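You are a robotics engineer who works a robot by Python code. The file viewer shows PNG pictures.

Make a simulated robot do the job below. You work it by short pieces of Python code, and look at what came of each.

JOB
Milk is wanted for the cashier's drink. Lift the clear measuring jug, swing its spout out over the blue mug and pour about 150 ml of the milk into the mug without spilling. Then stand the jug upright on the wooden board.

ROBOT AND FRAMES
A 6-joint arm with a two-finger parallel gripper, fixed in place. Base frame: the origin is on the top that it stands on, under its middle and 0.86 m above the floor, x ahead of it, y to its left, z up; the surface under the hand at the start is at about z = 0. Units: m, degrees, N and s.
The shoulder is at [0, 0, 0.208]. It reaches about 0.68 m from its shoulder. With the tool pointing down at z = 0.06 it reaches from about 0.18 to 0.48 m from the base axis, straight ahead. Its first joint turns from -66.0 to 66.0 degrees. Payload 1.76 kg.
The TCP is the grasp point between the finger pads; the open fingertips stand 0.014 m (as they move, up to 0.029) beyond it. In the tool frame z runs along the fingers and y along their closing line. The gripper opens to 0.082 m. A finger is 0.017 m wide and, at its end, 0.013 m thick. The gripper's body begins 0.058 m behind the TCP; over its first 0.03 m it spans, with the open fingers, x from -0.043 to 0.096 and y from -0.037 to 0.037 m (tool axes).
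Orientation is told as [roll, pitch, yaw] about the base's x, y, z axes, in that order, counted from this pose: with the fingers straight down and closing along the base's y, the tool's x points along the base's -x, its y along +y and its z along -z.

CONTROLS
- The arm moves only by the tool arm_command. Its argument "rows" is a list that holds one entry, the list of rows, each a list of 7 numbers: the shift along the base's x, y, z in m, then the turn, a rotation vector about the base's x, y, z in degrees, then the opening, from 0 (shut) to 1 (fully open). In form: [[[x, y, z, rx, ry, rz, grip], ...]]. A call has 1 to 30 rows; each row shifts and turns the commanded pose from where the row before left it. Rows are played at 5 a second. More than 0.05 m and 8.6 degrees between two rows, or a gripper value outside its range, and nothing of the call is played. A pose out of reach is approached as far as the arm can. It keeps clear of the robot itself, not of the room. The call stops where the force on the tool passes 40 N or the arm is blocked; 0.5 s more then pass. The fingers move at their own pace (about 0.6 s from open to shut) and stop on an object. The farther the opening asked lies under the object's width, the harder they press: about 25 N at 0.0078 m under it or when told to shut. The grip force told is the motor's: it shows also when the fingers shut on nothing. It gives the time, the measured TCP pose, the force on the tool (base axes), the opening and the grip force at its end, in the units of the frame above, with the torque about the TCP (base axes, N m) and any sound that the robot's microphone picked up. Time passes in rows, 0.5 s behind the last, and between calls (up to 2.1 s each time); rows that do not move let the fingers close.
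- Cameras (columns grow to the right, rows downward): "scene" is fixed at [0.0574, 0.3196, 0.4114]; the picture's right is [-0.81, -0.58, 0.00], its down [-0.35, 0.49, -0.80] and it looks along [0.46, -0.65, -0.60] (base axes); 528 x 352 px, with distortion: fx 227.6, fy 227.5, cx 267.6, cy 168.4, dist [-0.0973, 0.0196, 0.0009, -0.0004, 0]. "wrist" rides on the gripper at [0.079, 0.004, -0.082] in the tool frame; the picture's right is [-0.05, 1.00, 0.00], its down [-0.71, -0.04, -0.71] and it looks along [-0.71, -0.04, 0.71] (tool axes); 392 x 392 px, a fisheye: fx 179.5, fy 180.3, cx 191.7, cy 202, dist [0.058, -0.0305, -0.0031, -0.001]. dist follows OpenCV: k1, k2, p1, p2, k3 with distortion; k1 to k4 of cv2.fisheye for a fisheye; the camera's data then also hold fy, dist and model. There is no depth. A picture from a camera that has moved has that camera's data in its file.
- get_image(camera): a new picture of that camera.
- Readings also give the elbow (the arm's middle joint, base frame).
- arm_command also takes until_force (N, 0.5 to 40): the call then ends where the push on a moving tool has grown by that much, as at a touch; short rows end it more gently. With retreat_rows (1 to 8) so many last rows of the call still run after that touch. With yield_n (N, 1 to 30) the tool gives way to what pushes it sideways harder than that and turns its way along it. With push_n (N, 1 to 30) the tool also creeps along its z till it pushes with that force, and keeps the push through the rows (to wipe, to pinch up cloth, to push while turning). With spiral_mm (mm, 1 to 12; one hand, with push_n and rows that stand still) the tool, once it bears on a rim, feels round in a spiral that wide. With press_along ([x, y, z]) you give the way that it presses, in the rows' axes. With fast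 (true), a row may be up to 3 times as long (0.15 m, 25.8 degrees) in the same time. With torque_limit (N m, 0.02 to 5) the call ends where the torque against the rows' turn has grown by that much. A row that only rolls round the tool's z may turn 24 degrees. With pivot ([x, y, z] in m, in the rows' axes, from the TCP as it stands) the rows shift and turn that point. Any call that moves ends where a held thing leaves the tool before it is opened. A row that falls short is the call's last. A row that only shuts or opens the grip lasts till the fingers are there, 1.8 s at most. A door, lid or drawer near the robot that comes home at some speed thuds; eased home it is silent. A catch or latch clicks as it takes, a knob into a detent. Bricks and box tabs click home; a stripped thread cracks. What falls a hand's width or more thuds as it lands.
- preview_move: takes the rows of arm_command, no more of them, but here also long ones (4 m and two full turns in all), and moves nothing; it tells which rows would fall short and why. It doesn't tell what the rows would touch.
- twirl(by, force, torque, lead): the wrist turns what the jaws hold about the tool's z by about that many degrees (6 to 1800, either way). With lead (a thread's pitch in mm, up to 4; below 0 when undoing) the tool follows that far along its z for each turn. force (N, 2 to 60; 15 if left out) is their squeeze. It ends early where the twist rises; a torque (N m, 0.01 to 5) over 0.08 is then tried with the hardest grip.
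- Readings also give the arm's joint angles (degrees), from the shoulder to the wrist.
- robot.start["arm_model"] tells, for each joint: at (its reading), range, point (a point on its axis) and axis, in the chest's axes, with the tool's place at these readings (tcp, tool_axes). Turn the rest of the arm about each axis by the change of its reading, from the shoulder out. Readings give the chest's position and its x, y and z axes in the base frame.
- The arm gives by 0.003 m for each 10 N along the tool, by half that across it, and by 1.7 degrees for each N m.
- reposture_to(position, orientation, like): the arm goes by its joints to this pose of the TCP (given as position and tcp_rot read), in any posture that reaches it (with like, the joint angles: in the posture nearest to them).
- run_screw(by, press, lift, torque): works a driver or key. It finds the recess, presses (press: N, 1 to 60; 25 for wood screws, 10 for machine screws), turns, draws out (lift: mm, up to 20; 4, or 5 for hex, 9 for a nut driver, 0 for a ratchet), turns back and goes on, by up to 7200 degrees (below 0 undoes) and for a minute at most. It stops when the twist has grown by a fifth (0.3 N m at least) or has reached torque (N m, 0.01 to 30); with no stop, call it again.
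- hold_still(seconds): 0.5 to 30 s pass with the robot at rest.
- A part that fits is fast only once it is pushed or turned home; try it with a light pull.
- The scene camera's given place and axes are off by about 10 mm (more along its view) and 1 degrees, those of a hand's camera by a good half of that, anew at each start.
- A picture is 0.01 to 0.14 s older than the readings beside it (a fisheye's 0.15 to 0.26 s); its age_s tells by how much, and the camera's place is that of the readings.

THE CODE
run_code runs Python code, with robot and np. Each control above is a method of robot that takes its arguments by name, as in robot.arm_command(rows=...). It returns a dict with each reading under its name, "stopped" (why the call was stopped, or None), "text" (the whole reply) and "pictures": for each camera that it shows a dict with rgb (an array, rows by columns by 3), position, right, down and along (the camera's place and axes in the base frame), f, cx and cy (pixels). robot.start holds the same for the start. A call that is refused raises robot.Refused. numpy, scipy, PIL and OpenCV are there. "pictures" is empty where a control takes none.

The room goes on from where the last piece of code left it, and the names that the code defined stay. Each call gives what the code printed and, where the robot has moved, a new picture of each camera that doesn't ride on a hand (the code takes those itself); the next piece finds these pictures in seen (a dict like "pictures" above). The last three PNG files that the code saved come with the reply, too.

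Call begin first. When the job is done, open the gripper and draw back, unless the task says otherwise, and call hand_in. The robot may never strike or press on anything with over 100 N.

Request:
begin()

```text
The code runs in /workdir/runs/start0.
clock: 0.0
position: [0.2892, -0.0652, 0.3043]
tcp_rot: [0.0, -0.1, 0.0]
contact_force: [-0.6, 0.0, -0.6]
moment: [0.0, -0.01, 0.0]
gripper_width: 0.0814
gripper_force: 0.0
joint angles: [12.9, 7.5, 0.0, 72.6, 0.2, 99.8, -13.1]
elbow: [0.0537, -0.0127, 0.4315]
chest position: [-0.001, -0.0003, 0.2082]
chest axes: [[1.0, 0.0004, 0.0], [-0.0004, 1.0, 0.0], [0.0, 0.0, 1.0]]
at 0 s; pictures: scene
```

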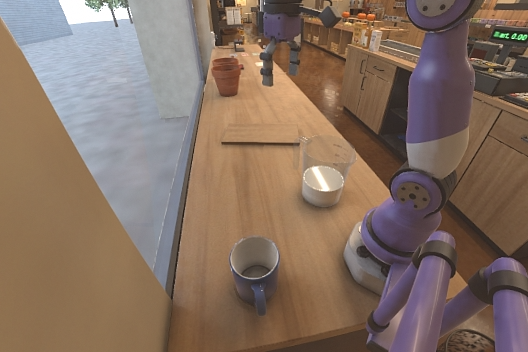

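```python
import pprint
from PIL import Image
s=robot.start
for k,v in s.items():
    if k!='pictures': print(k, v)
for c,p in s['pictures'].items():
    print(c,{k:v for k,v in p.items() if k!='rgb'})
def save(p,name,sc=2,crop=None):
    im=Image.fromarray(p['rgb'])
    if crop: im=im.crop(crop)
    im=im.resize((im.width*sc,im.height*sc),Image.LANCZOS); im.save(name)
w=robot.get_image(camera='wrist')
print(w['text'])
W=w['pictures']['wrist']; print({k:v for k,v in W.items() if k!='rgb'})
save(W,'w.png',3)
S=s['pictures']['scene']
save(S,'s.png',3)
```

```text
stopped None
text clock: 0.0
position: [0.2892, -0.0652, 0.3043]
tcp_rot: [0.0, -0.1, 0.0]
contact_force: [-0.6, 0.0, -0.6]
moment: [0.0, -0.01, 0.0]
gripper_width: 0.0814
gripper_force: 0.0
joint angles: [12.9, 7.5, 0.0, 72.6, 0.2, 99.8, -13.1]
elbow: [0.0537, -0.0127, 0.4315]
chest position: [-0.001, -0.0003, 0.2082]
chest axes: [[1.0, 0.0004, 0.0], [-0.0004, 1.0, 0.0], [0.0, 0.0, 1.0]]
clock 0.0
position [0.2892, -0.0652, 0.3043]
tcp_rot [0.0, -0.1, 0.0]
contact_force [-0.6, 0.0, -0.6]
moment [0.0, -0.01, 0.0]
gripper_width 0.0814
gripper_force 0.0
joint angles [12.9, 7.5, 0.0, 72.6, 0.2, 99.8, -13.1]
elbow [0.0537, -0.0127, 0.4315]
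chest position [-0.001, -0.0003, 0.2082]
chest axes [[1.0, 0.0004, 0.0], [-0.0004, 1.0, 0.0], [0.0, 0.0, 1.0]]
arm_model {'at': [12.85, 7.55, 0.0, 72.59, 0.24, 99.8, -13.12], 'range': [[-64.0, 64.0], [-84.0, 118.0], [0.0, 0.0], [2.0, 147.0], [-84.0, 84.0], [-115.0, 115.0], [-172.0, 172.0]], 'point': [[0.0, 0.0, -0.108], [0.0, 0.0, 0.0], [0.0088, -0.002, 0.0685], [0.0534, -0.0122, 0.2252], [0.2395, -0.0546, 0.2835], [0.289, -0.0662, 0.2923], [0.2891, -0.0661, 0.2313]], 'axis': [[0.0, 0.0, -1.0], [0.2225, 0.9749, 0.0], [0.0, 0.0, 0.0], [0.2225, 0.9749, 0.0], [0.167, -0.0381, -0.9852], [0.2265, 0.974, 0.0007], [0.0013, 0.0004, -1.0]], 'slides': [False, False, False, False, False, False, False], 'tcp': [0.2892, -0.0661, 0.0979], 'tool_axes': [[-1.0, -0.0006, -0.0013], [-0.0006, 1.0, 0.0004], [0.0013, 0.0004, -1.0]]}
scene {'position': array([0.0574, 0.3196, 0.4114]), 'right': array([-0.8129, -0.5824,  0.    ]), 'down': array([-0.3517,  0.4908, -0.7971]), 'along': array([ 0.4643, -0.648 , -0.6038]), 'f': 227.6, 'cx': 267.6, 'cy': 168.4, 'fy': 227.5, 'dist': array([-0.0973,  0.0196,  0.0009, -0.0004,  0.    ]), 'model': 'radial', 'age_s': 0.027}
wrist {'position': array([ 0.2099, -0.062 ,  0.3876]), 'right': array([0.0526, 0.9986, 0.001 ]), 'down': array([ 0.7057, -0.0379,  0.7075]), 'along': array([ 0.7065, -0.0365, -0.7067]), 'f': 179.5, 'cx': 191.7, 'cy': 202.0, 'fy': 180.3, 'dist': array([ 0.058 , -0.0305, -0.0031, -0.001 ]), 'model': 'fisheye', 'age_s': 0.176}
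taken
{'position': array([ 0.2099, -0.062 ,  0.3876]), 'right': array([0.0526, 0.9986, 0.001 ]), 'down': array([ 0.7057, -0.0379,  0.7075]), 'along': array([ 0.7065, -0.0365, -0.7067]), 'f': 179.5, 'cx': 191.7, 'cy': 202.0, 'fy': 180.3, 'dist': array([ 0.058 , -0.0305, -0.0031, -0.001 ]), 'model': 'fisheye', 'age_s': 0.176}
at 0 s; pictures: w.png, s.png
```

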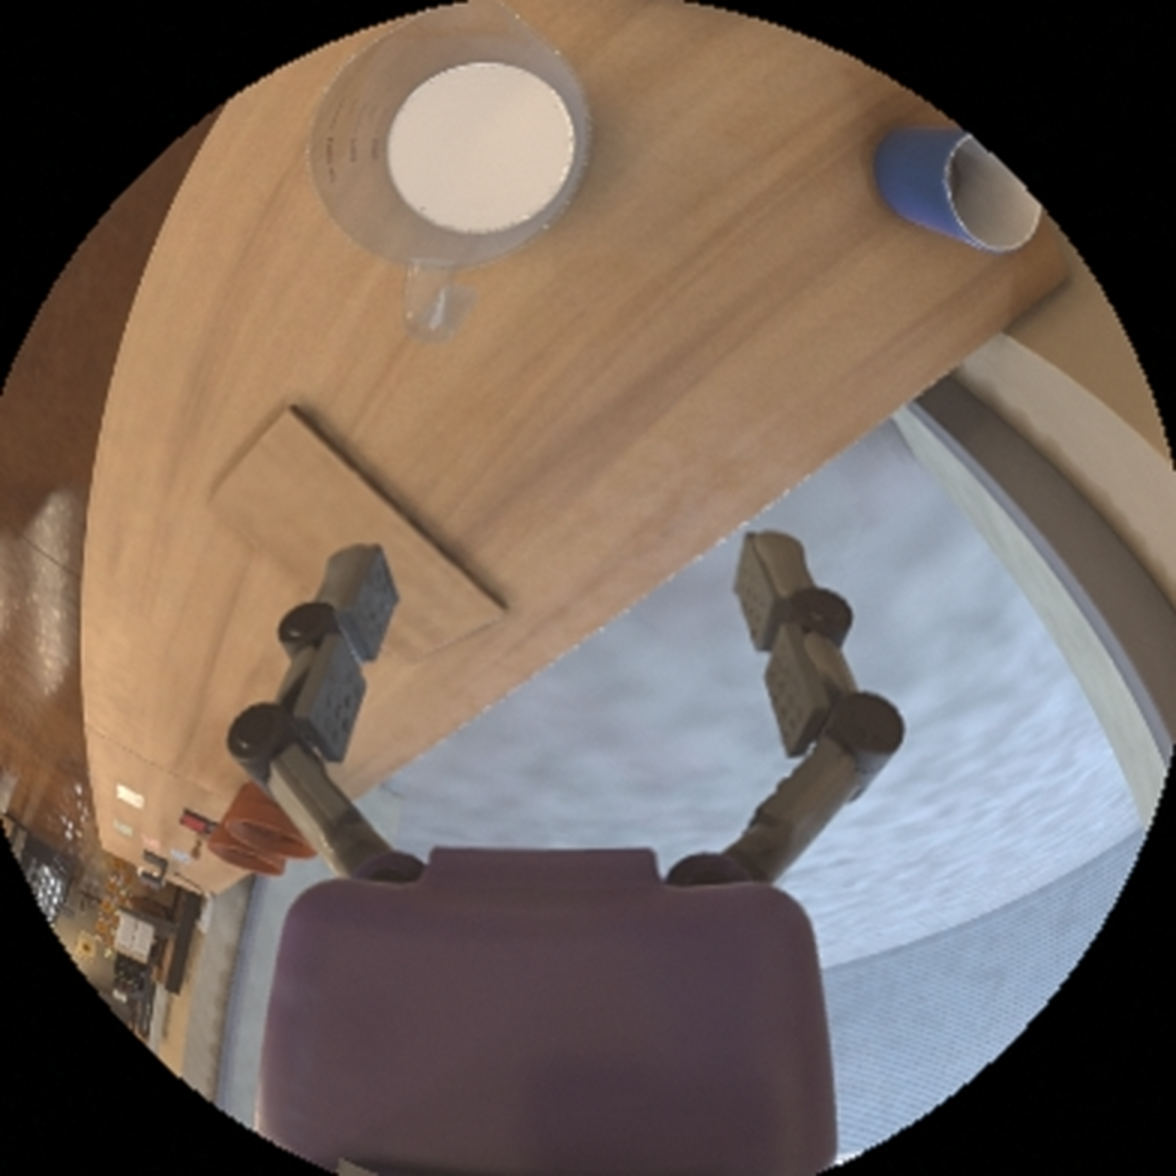

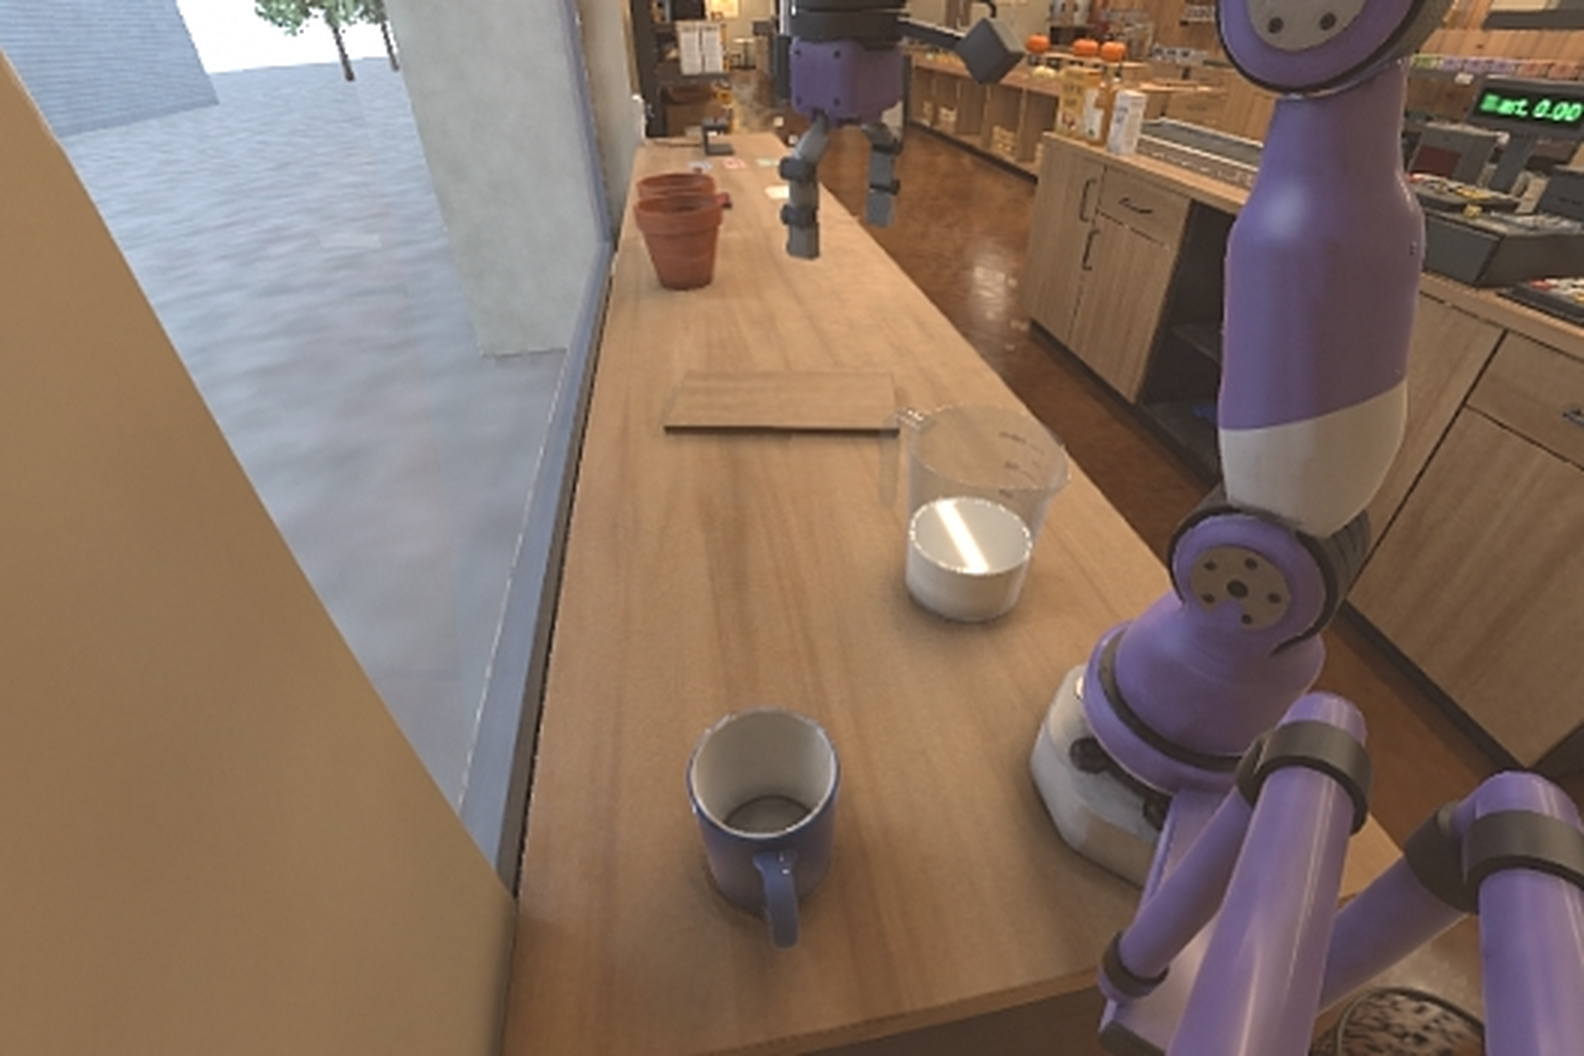

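```python
import cv2
from scipy.spatial.transform import Rotation as Rot
np.set_printoptions(precision=4,suppress=True)
def Kmat(p): return np.array([[p['f'],0,p['cx']],[0,p['fy'],p['cy']],[0,0,1.]])
def Rc(p): return np.array([p['right'],p['down'],p['along']]).T
def ray(p,u,v):
    if p['model']=='fisheye':
        x=(u-p['cx'])/p['f']; y=(v-p['cy'])/p['fy']; td=np.hypot(x,y); k=p['dist']; t=td
        for i in range(30):
            f=t*(1+k[0]*t**2+k[1]*t**4+k[2]*t**6+k[3]*t**8)-td
            df=1+3*k[0]*t**2+5*k[1]*t**4+7*k[2]*t**6+9*k[3]*t**8
            t-=f/df
        d=np.array([np.sin(t)*x/td,np.sin(t)*y/td,np.cos(t)])
    else:
        q=cv2.undistortPointsIter(np.array([[[u,v]]],float),Kmat(p),np.array(p['dist']),None,None,(3,100,1e-9))[0,0]
        d=np.array([q[0],q[1],1]); d/=np.linalg.norm(d)
    return Rc(p)@d
def proj(p,X):
    X=np.atleast_2d(X); c=(X-p['position'])@Rc(p)
    if p['model']=='fisheye':
        r=np.hypot(c[:,0],c[:,1]); t=np.arctan2(r,c[:,2]); k=p['dist']
        td=t*(1+k[0]*t**2+k[1]*t**4+k[2]*t**6+k[3]*t**8)
        return np.c_[p['cx']+p['f']*td*c[:,0]/r,p['cy']+p['fy']*td*c[:,1]/r]
    return cv2.projectPoints(c,np.zeros(3),np.zeros(3),Kmat(p),np.array(p['dist']))[0][:,0]
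def onz(p,u,v,z=0):
    d=ray(p,u,v); return p['position']+d*(z-p['position'][2])/d[2]
def tri(obs):
    A=np.zeros((3,3));b=np.zeros(3)
    for p,u,v in obs:
        d=ray(p,u,v);M=np.eye(3)-np.outer(d,d);A+=M;b+=M@p['position']
    X=np.linalg.solve(A,b)
    return X,[np.linalg.norm(np.cross(X-p['position'],ray(p,u,v))) for p,u,v in obs]
t=lambda a:(a+0.5)/3-0.5
print('milk center',tri([(W,t(482),t(147)),(S,t(970),t(535))]))
print('jug rim center',tri([(W,t(450),t(138)),(S,t(985),t(452))]))
print('mug rim center',tri([(W,t(993),t(192)),(S,t(764),t(772))]))
print('board c1',tri([(W,t(293),t(407)),(S,t(898),t(430))]))
print('board c2',tri([(W,t(506),t(608)),(S,t(665),t(428))]))
for uv in [(665,428),(898,430),(893,373),(686,371)]: print(onz(S,t(uv[0]),t(uv[1]),0.01))
for uv in [(506,608),(293,407),(210,497),(415,662)]: print(onz(W,t(uv[0]),t(uv[1]),0.01))
print('handle',tri([(W,t(432),t(335)),(S,t(885),t(420))]))
print('table edge')
for uv in [(515,900),(565,540),(615,260),(1160,575),(850,220)]: print(onz(S,t(uv[0]),t(uv[1]),0.0))
save(S,'s1.png',8,(280,120,370,220))
save(W,'w1.png',8,(90,0,210,125))
```

```text
milk center (array([ 0.1935, -0.1098,  0.0572]), [np.float64(0.003398970609732528), np.float64(0.003399013717547709)])
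jug rim center (array([ 0.193, -0.11 ,  0.138]), [np.float64(0.004385434869376191), np.float64(0.004385516348599939)])
mug rim center (array([0.1863, 0.1748, 0.0946]), [np.float64(7.238438528261282e-05), np.float64(7.230398969861966e-05)])
board c1 (array([ 0.3569, -0.2921,  0.0105]), [np.float64(0.0052976709841108804), np.float64(0.0052979278712182425)])
board c2 (array([ 0.5999, -0.1546, -0.0036]), [np.float64(0.0009346001979770888), np.float64(0.0009343395845260595)])
[ 0.5835 -0.1395  0.01  ]
[ 0.3626 -0.2918  0.01  ]
[ 0.4402 -0.4171  0.01  ]
[ 0.6672 -0.2623  0.01  ]
[ 0.585  -0.1515  0.01  ]
[ 0.352  -0.2941  0.01  ]
[ 0.4234 -0.4176  0.01  ]
[ 0.6657 -0.2695  0.01  ]
handle (array([ 0.2898, -0.1354,  0.1188]), [np.float64(0.007097331465109524), np.float64(0.007097668645137472)])
table edge
[0.2893 0.2845 0.    ]
[0.5268 0.0528 0.    ]
[ 1.1497 -0.562   0.    ]
[ 0.0525 -0.2258  0.    ]
[ 0.9305 -1.0842  0.    ]
at 0 s; pictures: s1.png, w1.png
```

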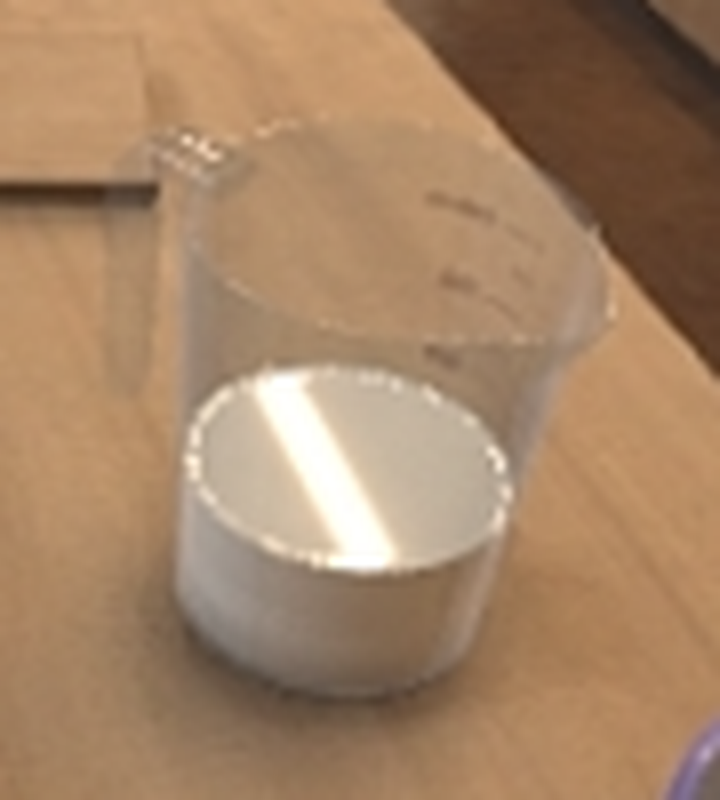

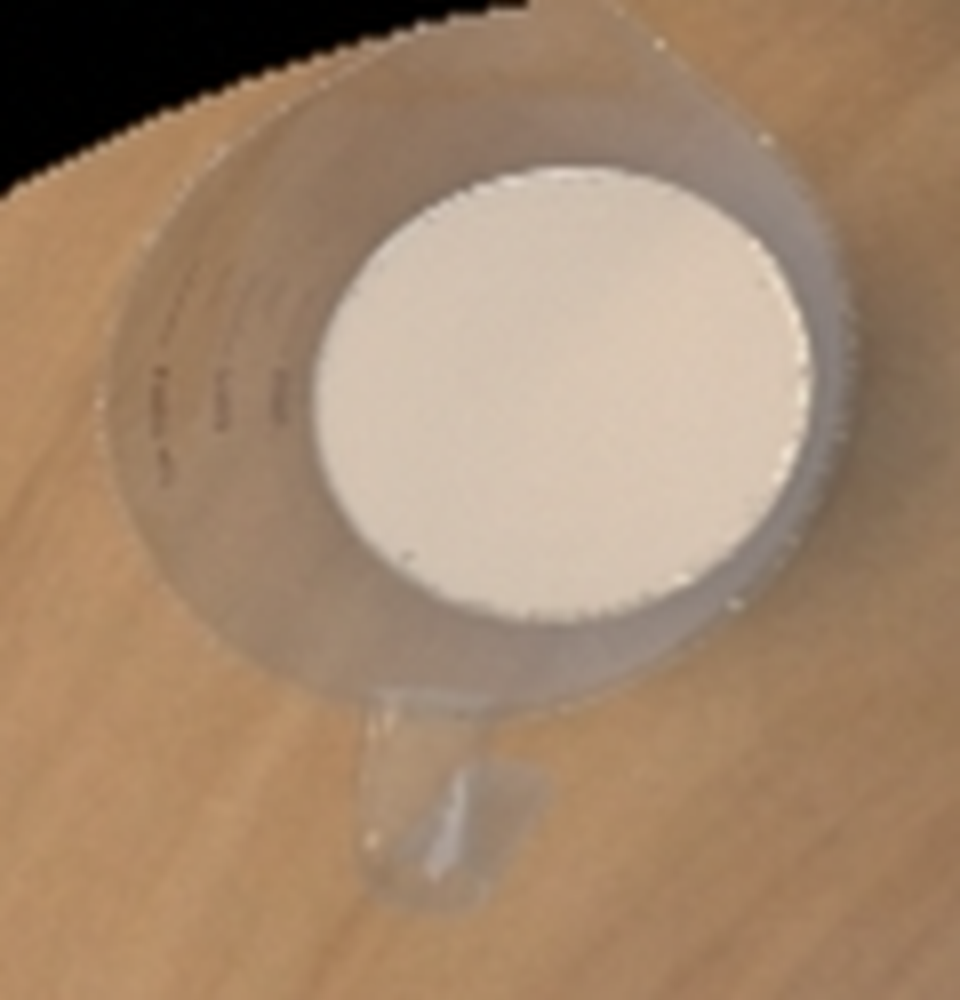

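```python
from scipy.optimize import least_squares
am=s['arm_model']; q0=np.array(am['at']); rng=np.array(am['range']); PT=np.array(am['point']); AX=np.array(am['axis'])
CH=np.array([0,0,0.208])
R0=np.diag([-1.,1,-1])
def fk(q,full=False):
    R=np.eye(3);p=np.zeros(3);pts=[]
    for i in range(7):
        pts.append(R@PT[i]+p+CH)
        if i==2: continue
        Ri=Rot.from_rotvec(AX[i]/np.linalg.norm(AX[i])*np.radians(q[i]-q0[i])).as_matrix()
        p=p+R@(PT[i]-Ri@PT[i]); R=R@Ri
    P=R@np.array(am['tcp'])+p+CH; RR=R@np.array(am['tool_axes']).T
    return (P,RR,np.array(pts)) if full else (P,RR)
idx=[0,1,3,4,5,6]
def ik(P,R,qi=None):
    qi=q0 if qi is None else np.array(qi)
    def f(x):
        q=np.zeros(7);q[idx]=x;p,r=fk(q)
        return np.r_[p-P,0.2*Rot.from_matrix(r@R.T).as_rotvec()]
    x0=np.clip(qi[idx],rng[idx,0]+.01,rng[idx,1]-.01)
    r=least_squares(f,x0,bounds=(rng[idx,0],rng[idx,1]),x_scale=50,xtol=1e-10,ftol=1e-12,gtol=1e-14)
    q=np.zeros(7);q[idx]=r.x
    return q,np.linalg.norm(r.fun)
def rpy2R(a): return Rot.from_euler('xyz',a,degrees=True).as_matrix()@R0
def R2rpy(R): return Rot.from_matrix(R@R0.T).as_euler('xyz',degrees=True)
print(fk(q0,True))
print(fk(np.zeros(7),True))
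for T in [1,1,5,5,10]:
    r=robot.hold_still(seconds=T); print(T,r['contact_force'],r['moment'])
print(r['text'])
```

```text
(array([ 0.2892, -0.0661,  0.3059]), array([[-1.    , -0.0006,  0.0013],
       [-0.0006,  1.    ,  0.0004],
       [-0.0013,  0.0004, -1.    ]]), array([[ 0.    ,  0.    ,  0.1   ],
       [ 0.    ,  0.    ,  0.208 ],
       [ 0.0088, -0.002 ,  0.2765],
       [ 0.0534, -0.0122,  0.4332],
       [ 0.2395, -0.0546,  0.4915],
       [ 0.289 , -0.0662,  0.5003],
       [ 0.2891, -0.0661,  0.4393]]))
(array([0.    , 0.    , 0.8825]), array([[ 1.    ,  0.0002, -0.0001],
       [-0.0002,  1.    ,  0.    ],
       [ 0.0001, -0.    ,  1.    ]]), array([[ 0.    ,  0.    ,  0.1   ],
       [ 0.    ,  0.    ,  0.208 ],
       [-0.0001,  0.    ,  0.2771],
       [ 0.0247, -0.    ,  0.4384],
       [-0.    ,  0.0001,  0.6365],
       [-0.    , -0.    ,  0.6881],
       [-0.    ,  0.0001,  0.7491]]))
1 [-0.7, 0.4, 0.6] [0.0, 0.0, -0.01]
1 [-0.6, 0.4, 0.7] [0.02, -0.02, -0.02]
5 [-0.8, 0.0, 0.8] [-0.01, 0.0, -0.01]
5 [-0.3, -0.7, 0.6] [0.02, -0.01, 0.02]
10 [-0.9, 1.0, 0.6] [0.0, 0.02, 0.04]
clock: 22.0
position: [0.2891, -0.0653, 0.3043]
tcp_rot: [0.0, -0.1, -0.1]
contact_force: [-0.9, 1.0, 0.6]
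mean force: [0.0, 0.07, 0.09]
moment: [0.0, 0.02, 0.04]
gripper_width: 0.0814
gripper_force: 0.1
joint angles: [12.9, 7.5, 0.0, 72.6, 0.2, 99.8, -13.1]
elbow: [0.0537, -0.0127, 0.4315]
chest position: [-0.001, -0.0003, 0.2082]
chest axes: [[1.0, 0.0, 0.0], [0.0, 1.0, 0.0], [0.0, 0.0, 1.0]]
at 22 s; pictures: scene
```

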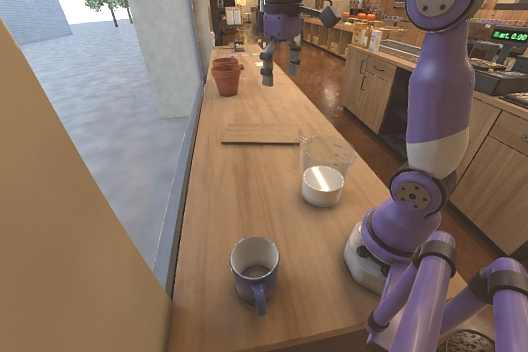

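```python
cmd={'P':np.array(r['position']),'R':rpy2R(r['tcp_rot']),'g':1.0}
last=r
def rows_to(P,R,g=None,step=0.02,dstep=5,P0=None,Rs=None,ease=False):
    P0=cmd['P'] if P0 is None else P0; Rs=cmd['R'] if Rs is None else Rs
    g=cmd['g'] if g is None else g
    dp=np.array(P)-P0; rv=np.degrees(Rot.from_matrix(R@Rs.T).as_rotvec())
    n=int(max(1,np.ceil(np.linalg.norm(dp)/step),np.ceil(np.linalg.norm(rv)/dstep)))
    if ease:
        n=int(np.ceil(n*1.5))+1; u=np.linspace(0,1,n+1); sfr=np.diff(3*u**2-2*u**3)
    else: sfr=np.ones(n)/n
    return [[*map(float,dp*f),*map(float,rv*f),float(g)] for f in sfr]
def show(r):
    print('t',r['clock'],'P',r['position'],'rot',r['tcp_rot'],'F',r.get('mean force',r['contact_force']),'M',r['moment'],'w',r['gripper_width'],r['gripper_force'],'q',r['joint angles'],'stop',r['stopped'])
    for l in r['text'].split('\n'):
        if l.split(':')[0] not in ('clock','position','tcp_rot','contact_force','mean force','moment','gripper_width','gripper_force','joint angles','elbow','chest position','chest axes'): print('  >>',l)
def play(rows,quiet=False,**kw):
    global last
    for i in range(0,len(rows),30):
        ch=rows[i:i+30]
        r=robot.arm_command(rows=[ch],**kw); last=r
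        if r['stopped']:
            cmd['P']=np.array(r['position']);cmd['R']=rpy2R(r['tcp_rot']);cmd['g']=ch[-1][6]; show(r); return r
        for w_ in ch:
            cmd['P']=cmd['P']+np.array(w_[:3]); cmd['R']=Rot.from_rotvec(np.radians(w_[3:6])).as_matrix()@cmd['R']; cmd['g']=w_[6]
    if not quiet: show(r)
    return r
def go(P,R=None,g=None,step=0.02,dstep=5,ease=False,**kw):
    R=cmd['R'] if R is None else (rpy2R(R) if np.ndim(R)==1 else R)
    return play(rows_to(P,R,g,step,dstep,ease=ease),**kw)
views={}
def wpic(name,sc=3,wait=True):
    if wait: robot.hold_still(seconds=0.5)
    p=robot.get_image(camera='wrist')['pictures']['wrist']; views[name]=p; save(p,name+'.png',sc); return p
print(ik([0.27,-0.06,0.22],rpy2R([0,0,-100])))
print(robot.preview_move(rows=[[[-0.02,0,-0.08,0,0,-100,1]]])['text'])
go([0.27,-0.065,0.22],[0,0,-100])
wpic('a1')
```

```text
(array([ 12.5506,   0.5494,   0.    , 100.5491,  -0.0067,  78.9089,
        87.4571]), np.float64(1.8203288488667594e-16))
every row is in reach
t 26.5 P [0.2693, -0.0663, 0.2213] rot [-0.2, 0.0, -99.9] F [0.6, 0.1, -0.2] M [0.01, -0.01, -0.02] w 0.0814 0.0 q [13.9, 0.5, 0.0, 100.1, -0.3, 79.4, 86.3] stop None
  >> joints allow a turn about the tool's z of: [80.0, -260.0]
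at 27 s; pictures: scene, a1.png
```

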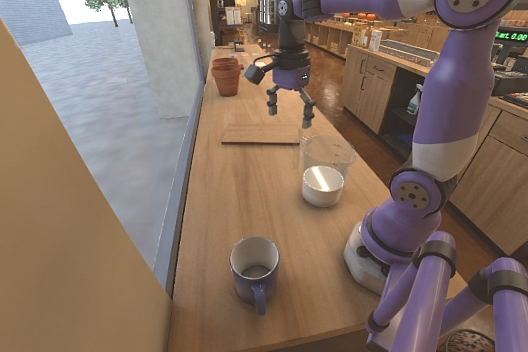

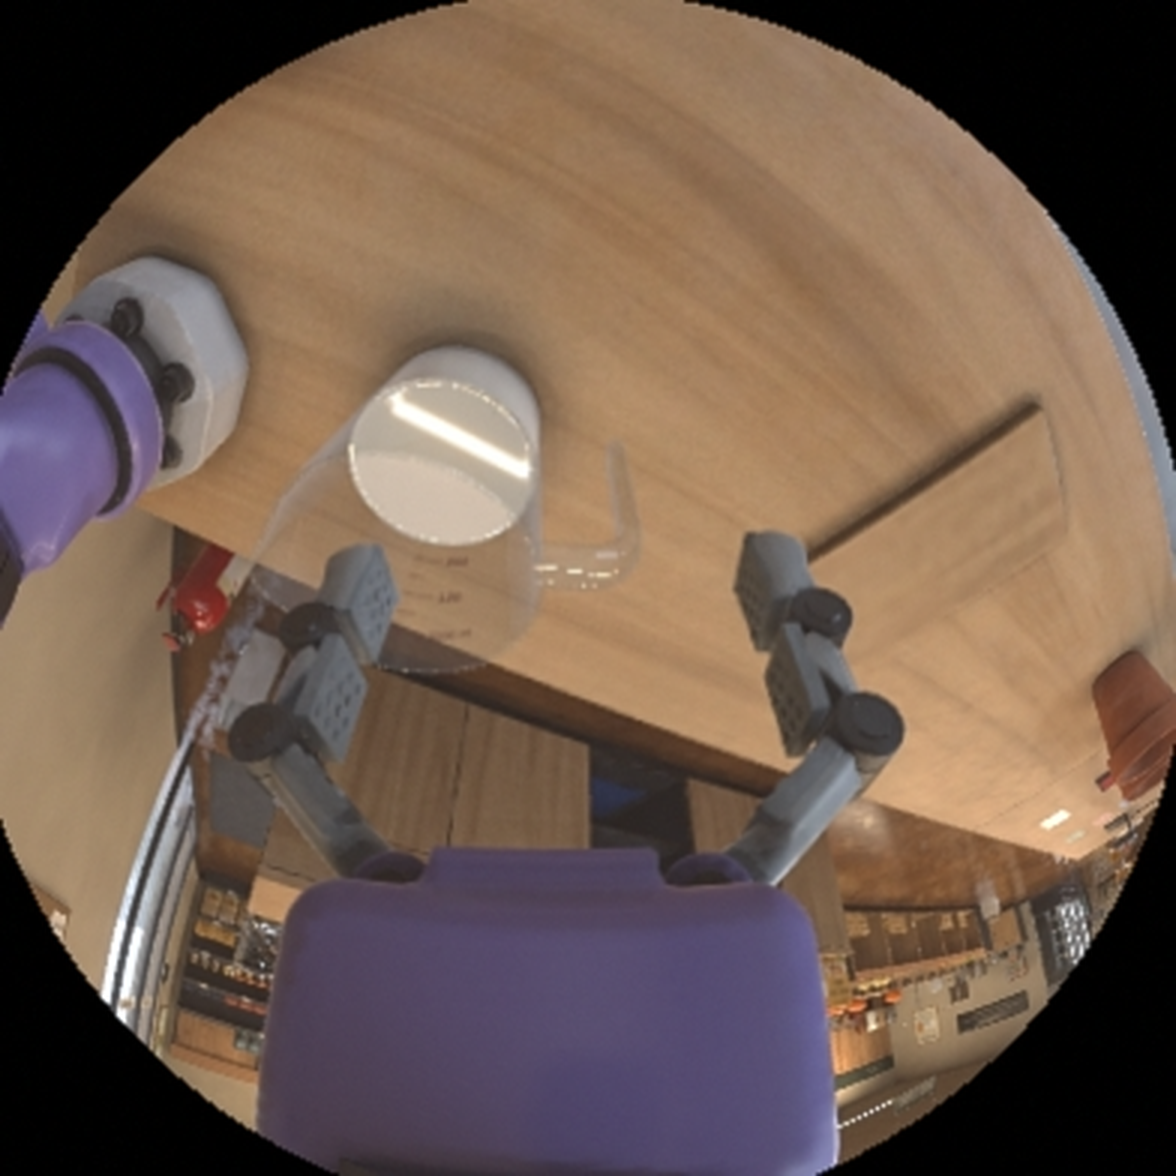

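```python
go([0.29,0.0,0.22],[0,0,-105])
go([0.29,0.0,0.10],[0,0,-105])
wpic('a2')
go([0.33,-0.07,0.10],[0,0,-105])
wpic('a3')
```

```text
t 28.1 P [0.291, -0.0011, 0.2227] rot [0.0, -0.3, -104.5] F [-0.7, 0.5, -1.2] M [-0.02, 0.03, -0.01] w 0.0814 0.2 q [-0.5, 3.8, 0.0, 96.4, 1.9, 79.7, 103.1] stop None
  >> joints allow a turn about the tool's z of: [70.0, -270.0]
t 29.8 P [0.2888, -0.0008, 0.1011] rot [0.0, -0.2, -105.0] F [0.2, -0.9, 0.4] M [0.0, 0.0, -0.01] w 0.0814 0.1 q [0.2, 12.9, 0.0, 114.4, 0.3, 52.8, 104.5] stop None
  >> joints allow a turn about the tool's z of: [60.0, -270.0]
t 31.6 P [0.3302, -0.0716, 0.1017] rot [0.0, 0.0, -104.9] F [-0.6, -0.4, -0.1] M [0.06, -0.01, -0.01] w 0.0814 0.1 q [12.2, 23.2, 0.0, 99.2, 0.1, 57.6, 92.6] stop None
  >> joints allow a turn about the tool's z of: [80.0, -260.0]
at 32 s; pictures: scene, a2.png, a3.png
```

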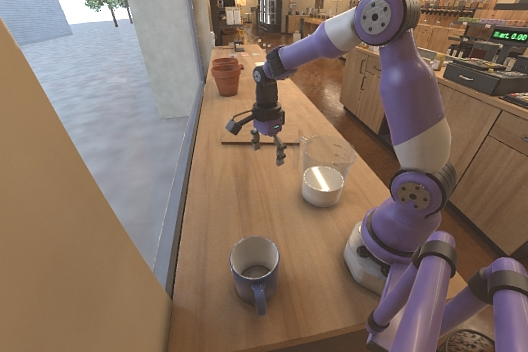

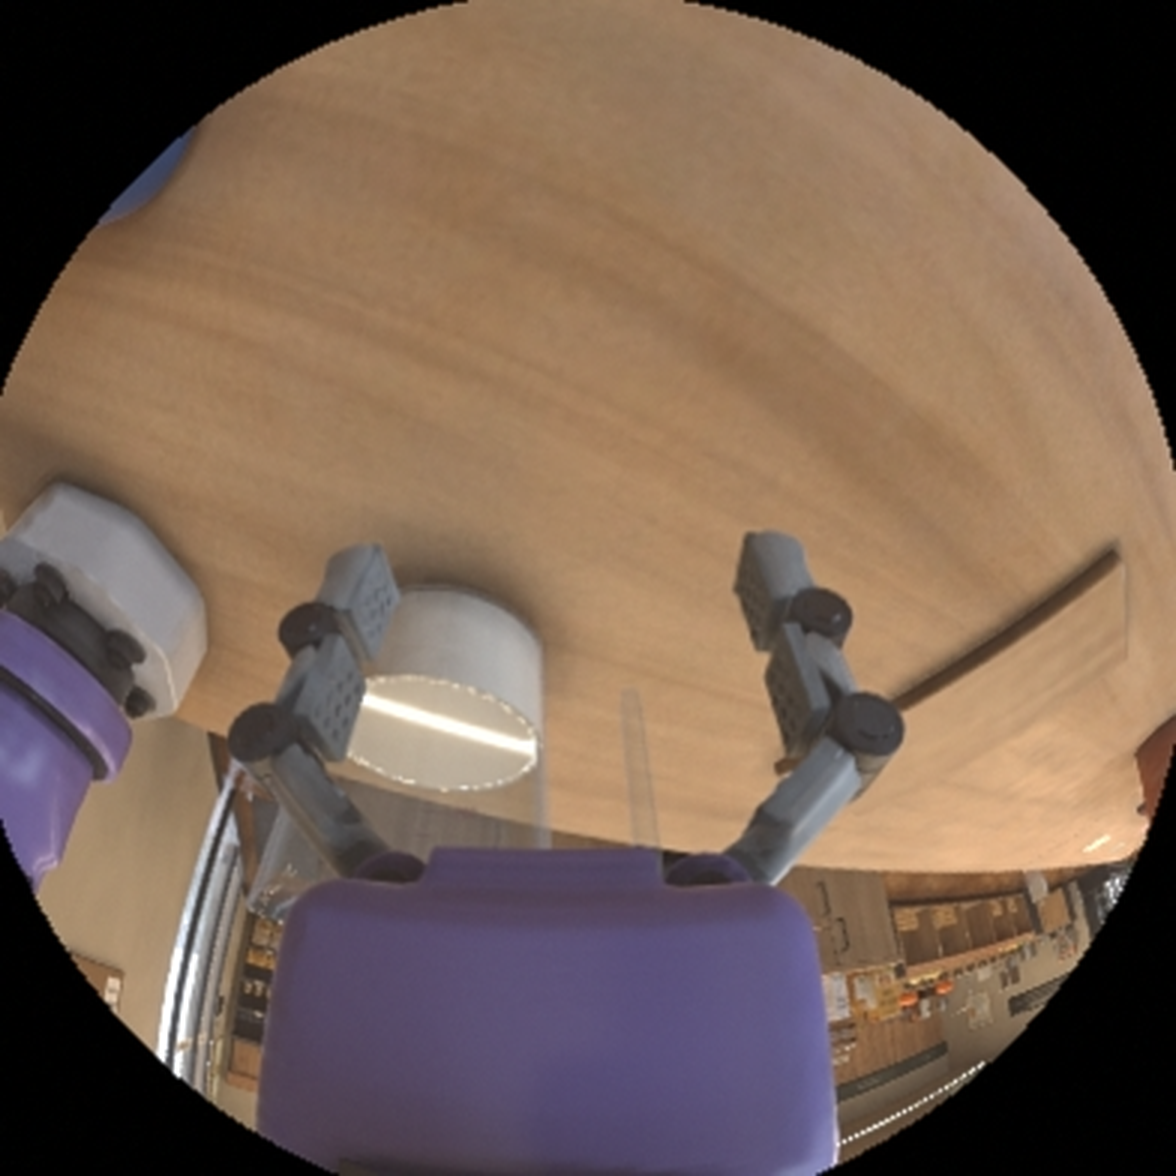

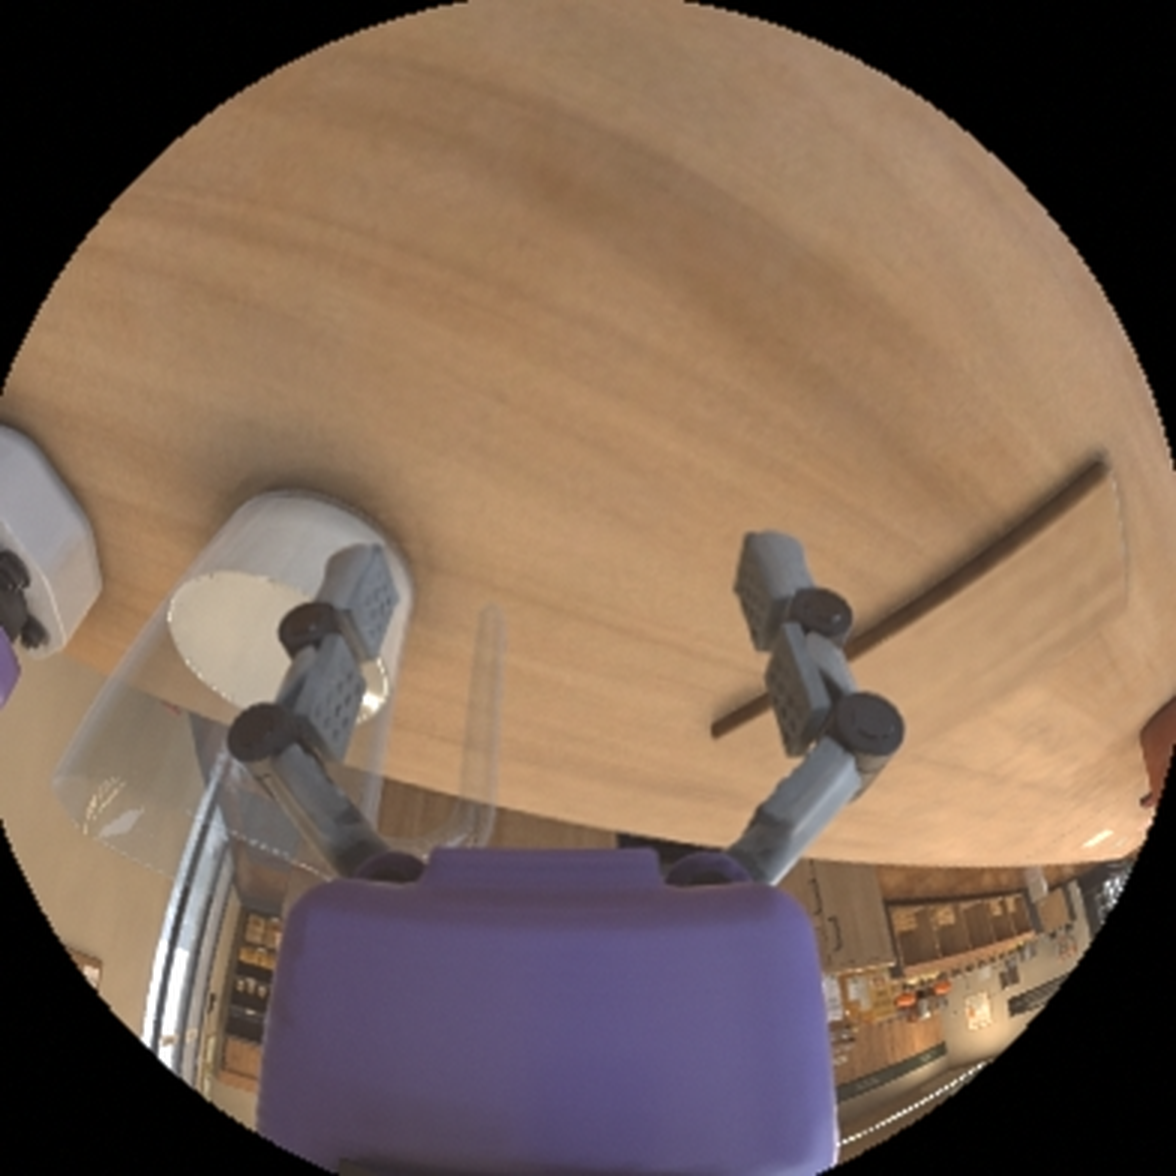

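```python
go([0.33,-0.07,0.18],[0,0,-105])
go([0.26,-0.13,0.18],[0,0,-105])
wpic('a4')
go([0.27,-0.13,0.18],[0,0,-190])
wpic('a5')
go([0.20,-0.115,0.19],[0,0,-195])
wpic('a6')
```

```text
t 33.4 P [0.3309, -0.0708, 0.1831] rot [0.1, -0.1, -105.0] F [1.1, -0.2, 0.0] M [-0.01, 0.01, 0.0] w 0.0814 0.2 q [11.9, 16.9, 0.0, 88.7, 0.6, 74.2, 92.5] stop None
  >> joints allow a turn about the tool's z of: [80.0, -260.0]
t 34.9 P [0.2597, -0.1311, 0.182] rot [0.0, -0.1, -105.0] F [-0.1, 0.8, 0.4] M [0.05, 0.03, -0.01] w 0.0814 0.1 q [26.8, 5.6, 0.0, 103.5, 0.2, 70.8, 78.0] stop None
  >> joints allow a turn about the tool's z of: [90.0, -250.0]
t 40.6 P [0.2702, -0.1309, 0.1811] rot [0.0, -0.2, 170.1] F [-0.6, 0.6, -0.3] M [0.02, 0.01, -0.02] w 0.0814 0.0 q [25.7, 7.9, 0.0, 100.9, 0.4, 71.6, 163.9] stop None
  >> joints allow a turn about the tool's z of: [10.0, -330.0]
t 42.6 P [0.1999, -0.1159, 0.1915] rot [0.0, 0.1, 165.1] F [0.4, 0.7, -0.6] M [-0.02, 0.01, 0.03] w 0.0814 0.0 q [30.2, -9.6, 0.0, 117.6, 0.1, 72.1, 164.4] stop None
  >> joints allow a turn about the tool's z of: [0.0, -330.0]
at 43 s; pictures: scene, a4.png, a5.png, a6.png
```

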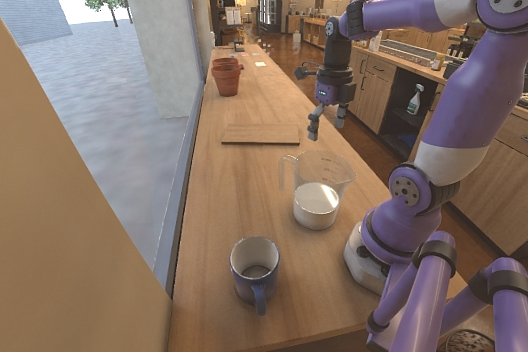

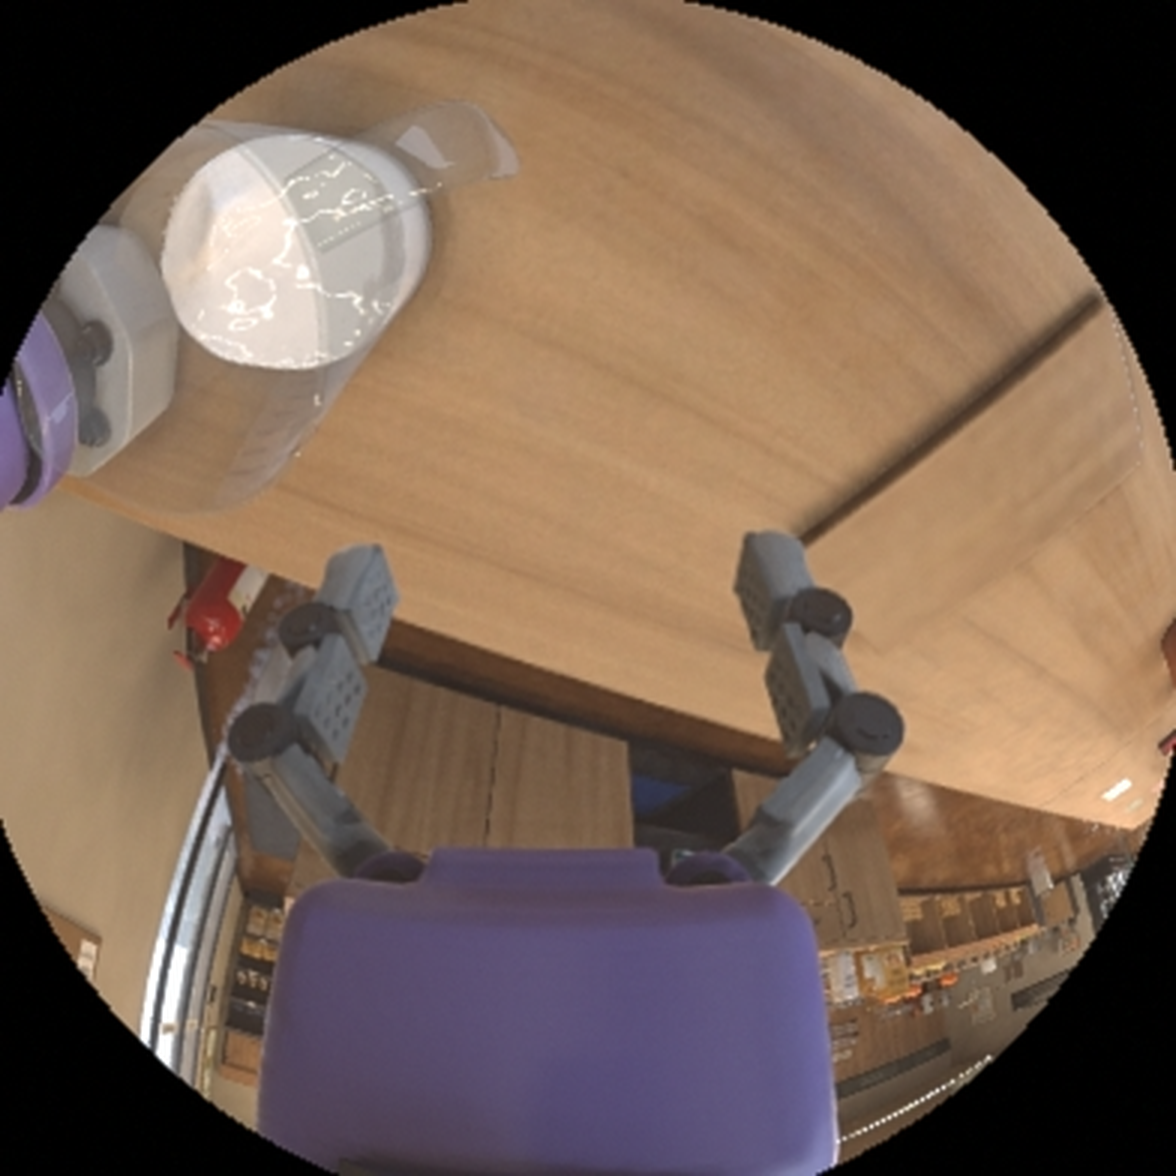

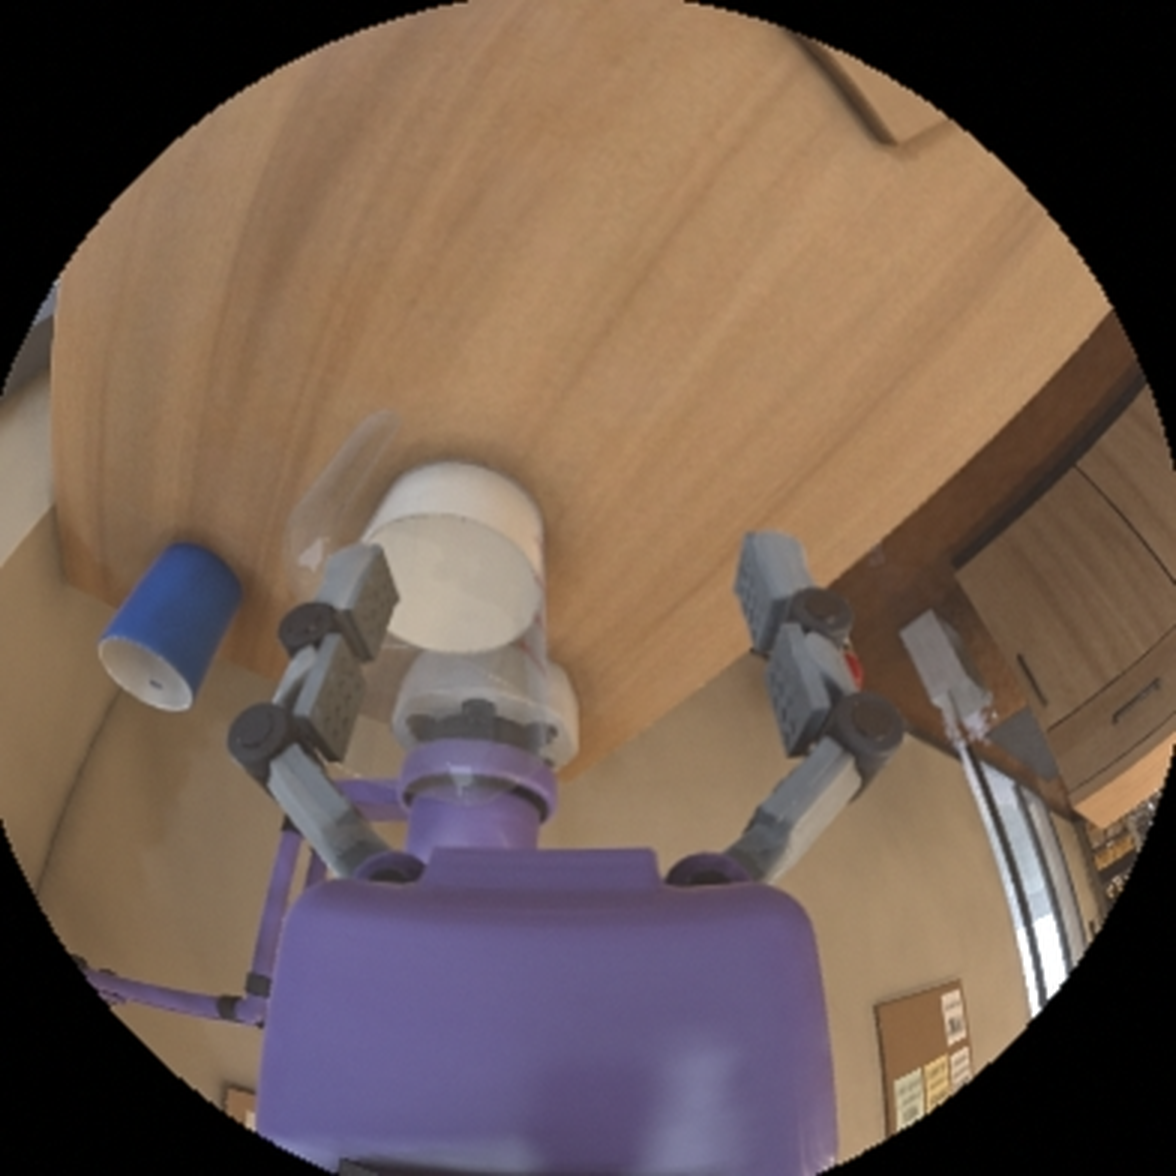

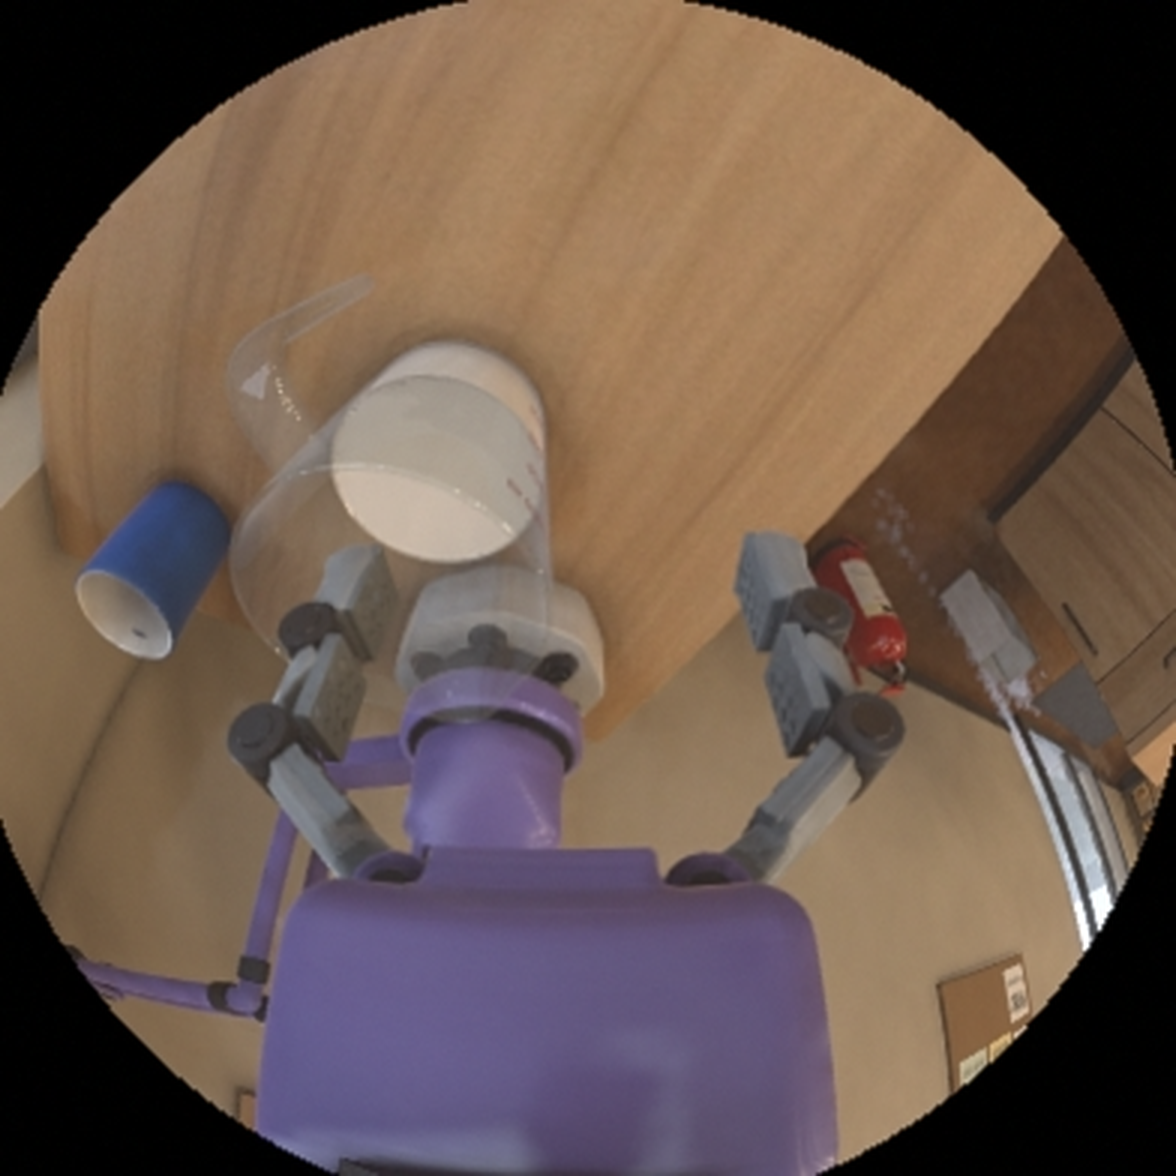

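```python
r=robot.hold_still(seconds=3); show(r)
S2=robot.get_image(camera='scene')['pictures']['scene']
a=Image.fromarray(S['rgb']).crop((240,110,400,260)).resize((800,750),Image.LANCZOS)
b=Image.fromarray(S2['rgb']).crop((240,110,400,260)).resize((800,750),Image.LANCZOS)
im=Image.new('RGB',(1600,750));im.paste(a,(0,0));im.paste(b,(800,0));im.save('cmp.png')
V=views
print('milk old',tri([(W,t(482),t(147)),(V['a1'],t(441),t(461))]))
print('milk new',tri([(V['a4'],t(290),t(252)),(V['a5'],t(450),t(581)),(V['a6'],t(438),t(468))]))
print('handle tip old',tri([(V['a1'],t(616),t(442)),(V['a2'],t(631),t(688)),(V['a3'],t(493),t(603)),(W,t(462),t(290))]))
print('handle tip new',tri([(V['a5'],t(388),t(412)),(V['a6'],t(372),t(282))]))
print('handle top old',tri([(V['a1'],t(622),t(572)),(W,t(430),t(330))]))
print('handle top new',tri([(V['a5'],t(305),t(535)),(V['a6'],t(245),t(365)),(V['a4'],t(490),t(140))]))
print('mug',tri([(V['a5'],t(146),t(674)),(V['a6'],t(124),t(614)),(W,t(993),t(192))]))
```

```text
t 46.1 P [0.1999, -0.116, 0.1915] rot [0.0, 0.0, 165.1] F [-0.09, 0.05, 0.08] M [0.01, 0.05, 0.01] w 0.0814 0.1 q [30.2, -9.5, 0.0, 117.5, 0.3, 72.1, 164.4] stop None
milk old (array([ 0.1887, -0.1091,  0.059 ]), [np.float64(0.0025509086431515695), np.float64(0.0025509543895732246)])
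milk new (array([ 0.1753, -0.0401,  0.0555]), [np.float64(0.0012315211787011413), np.float64(0.0002704349021948362), np.float64(0.0014943623936162754)])
handle tip old (array([ 0.2756, -0.1347,  0.029 ]), [np.float64(0.001049365389494819), np.float64(0.0020059626083759885), np.float64(0.002984409099566078), np.float64(0.005084951345951111)])
handle tip new (array([ 0.2616, -0.0359,  0.022 ]), [np.float64(0.002240781090756441), np.float64(0.002240722479656254)])
handle top old (array([ 0.2732, -0.131 ,  0.143 ]), [np.float64(0.0008848987197002227), np.float64(0.0008848083753211401)])
handle top new (array([ 0.2688, -0.0415,  0.1361]), [np.float64(0.0028161607804100524), np.float64(0.005292717582164549), np.float64(0.0029664458069737394)])
mug (array([0.186, 0.171, 0.099]), [np.float64(0.0005499905027415101), np.float64(0.0011755895675523945), np.float64(0.0006962266325360343)])
at 46 s; pictures: scene, cmp.png
```

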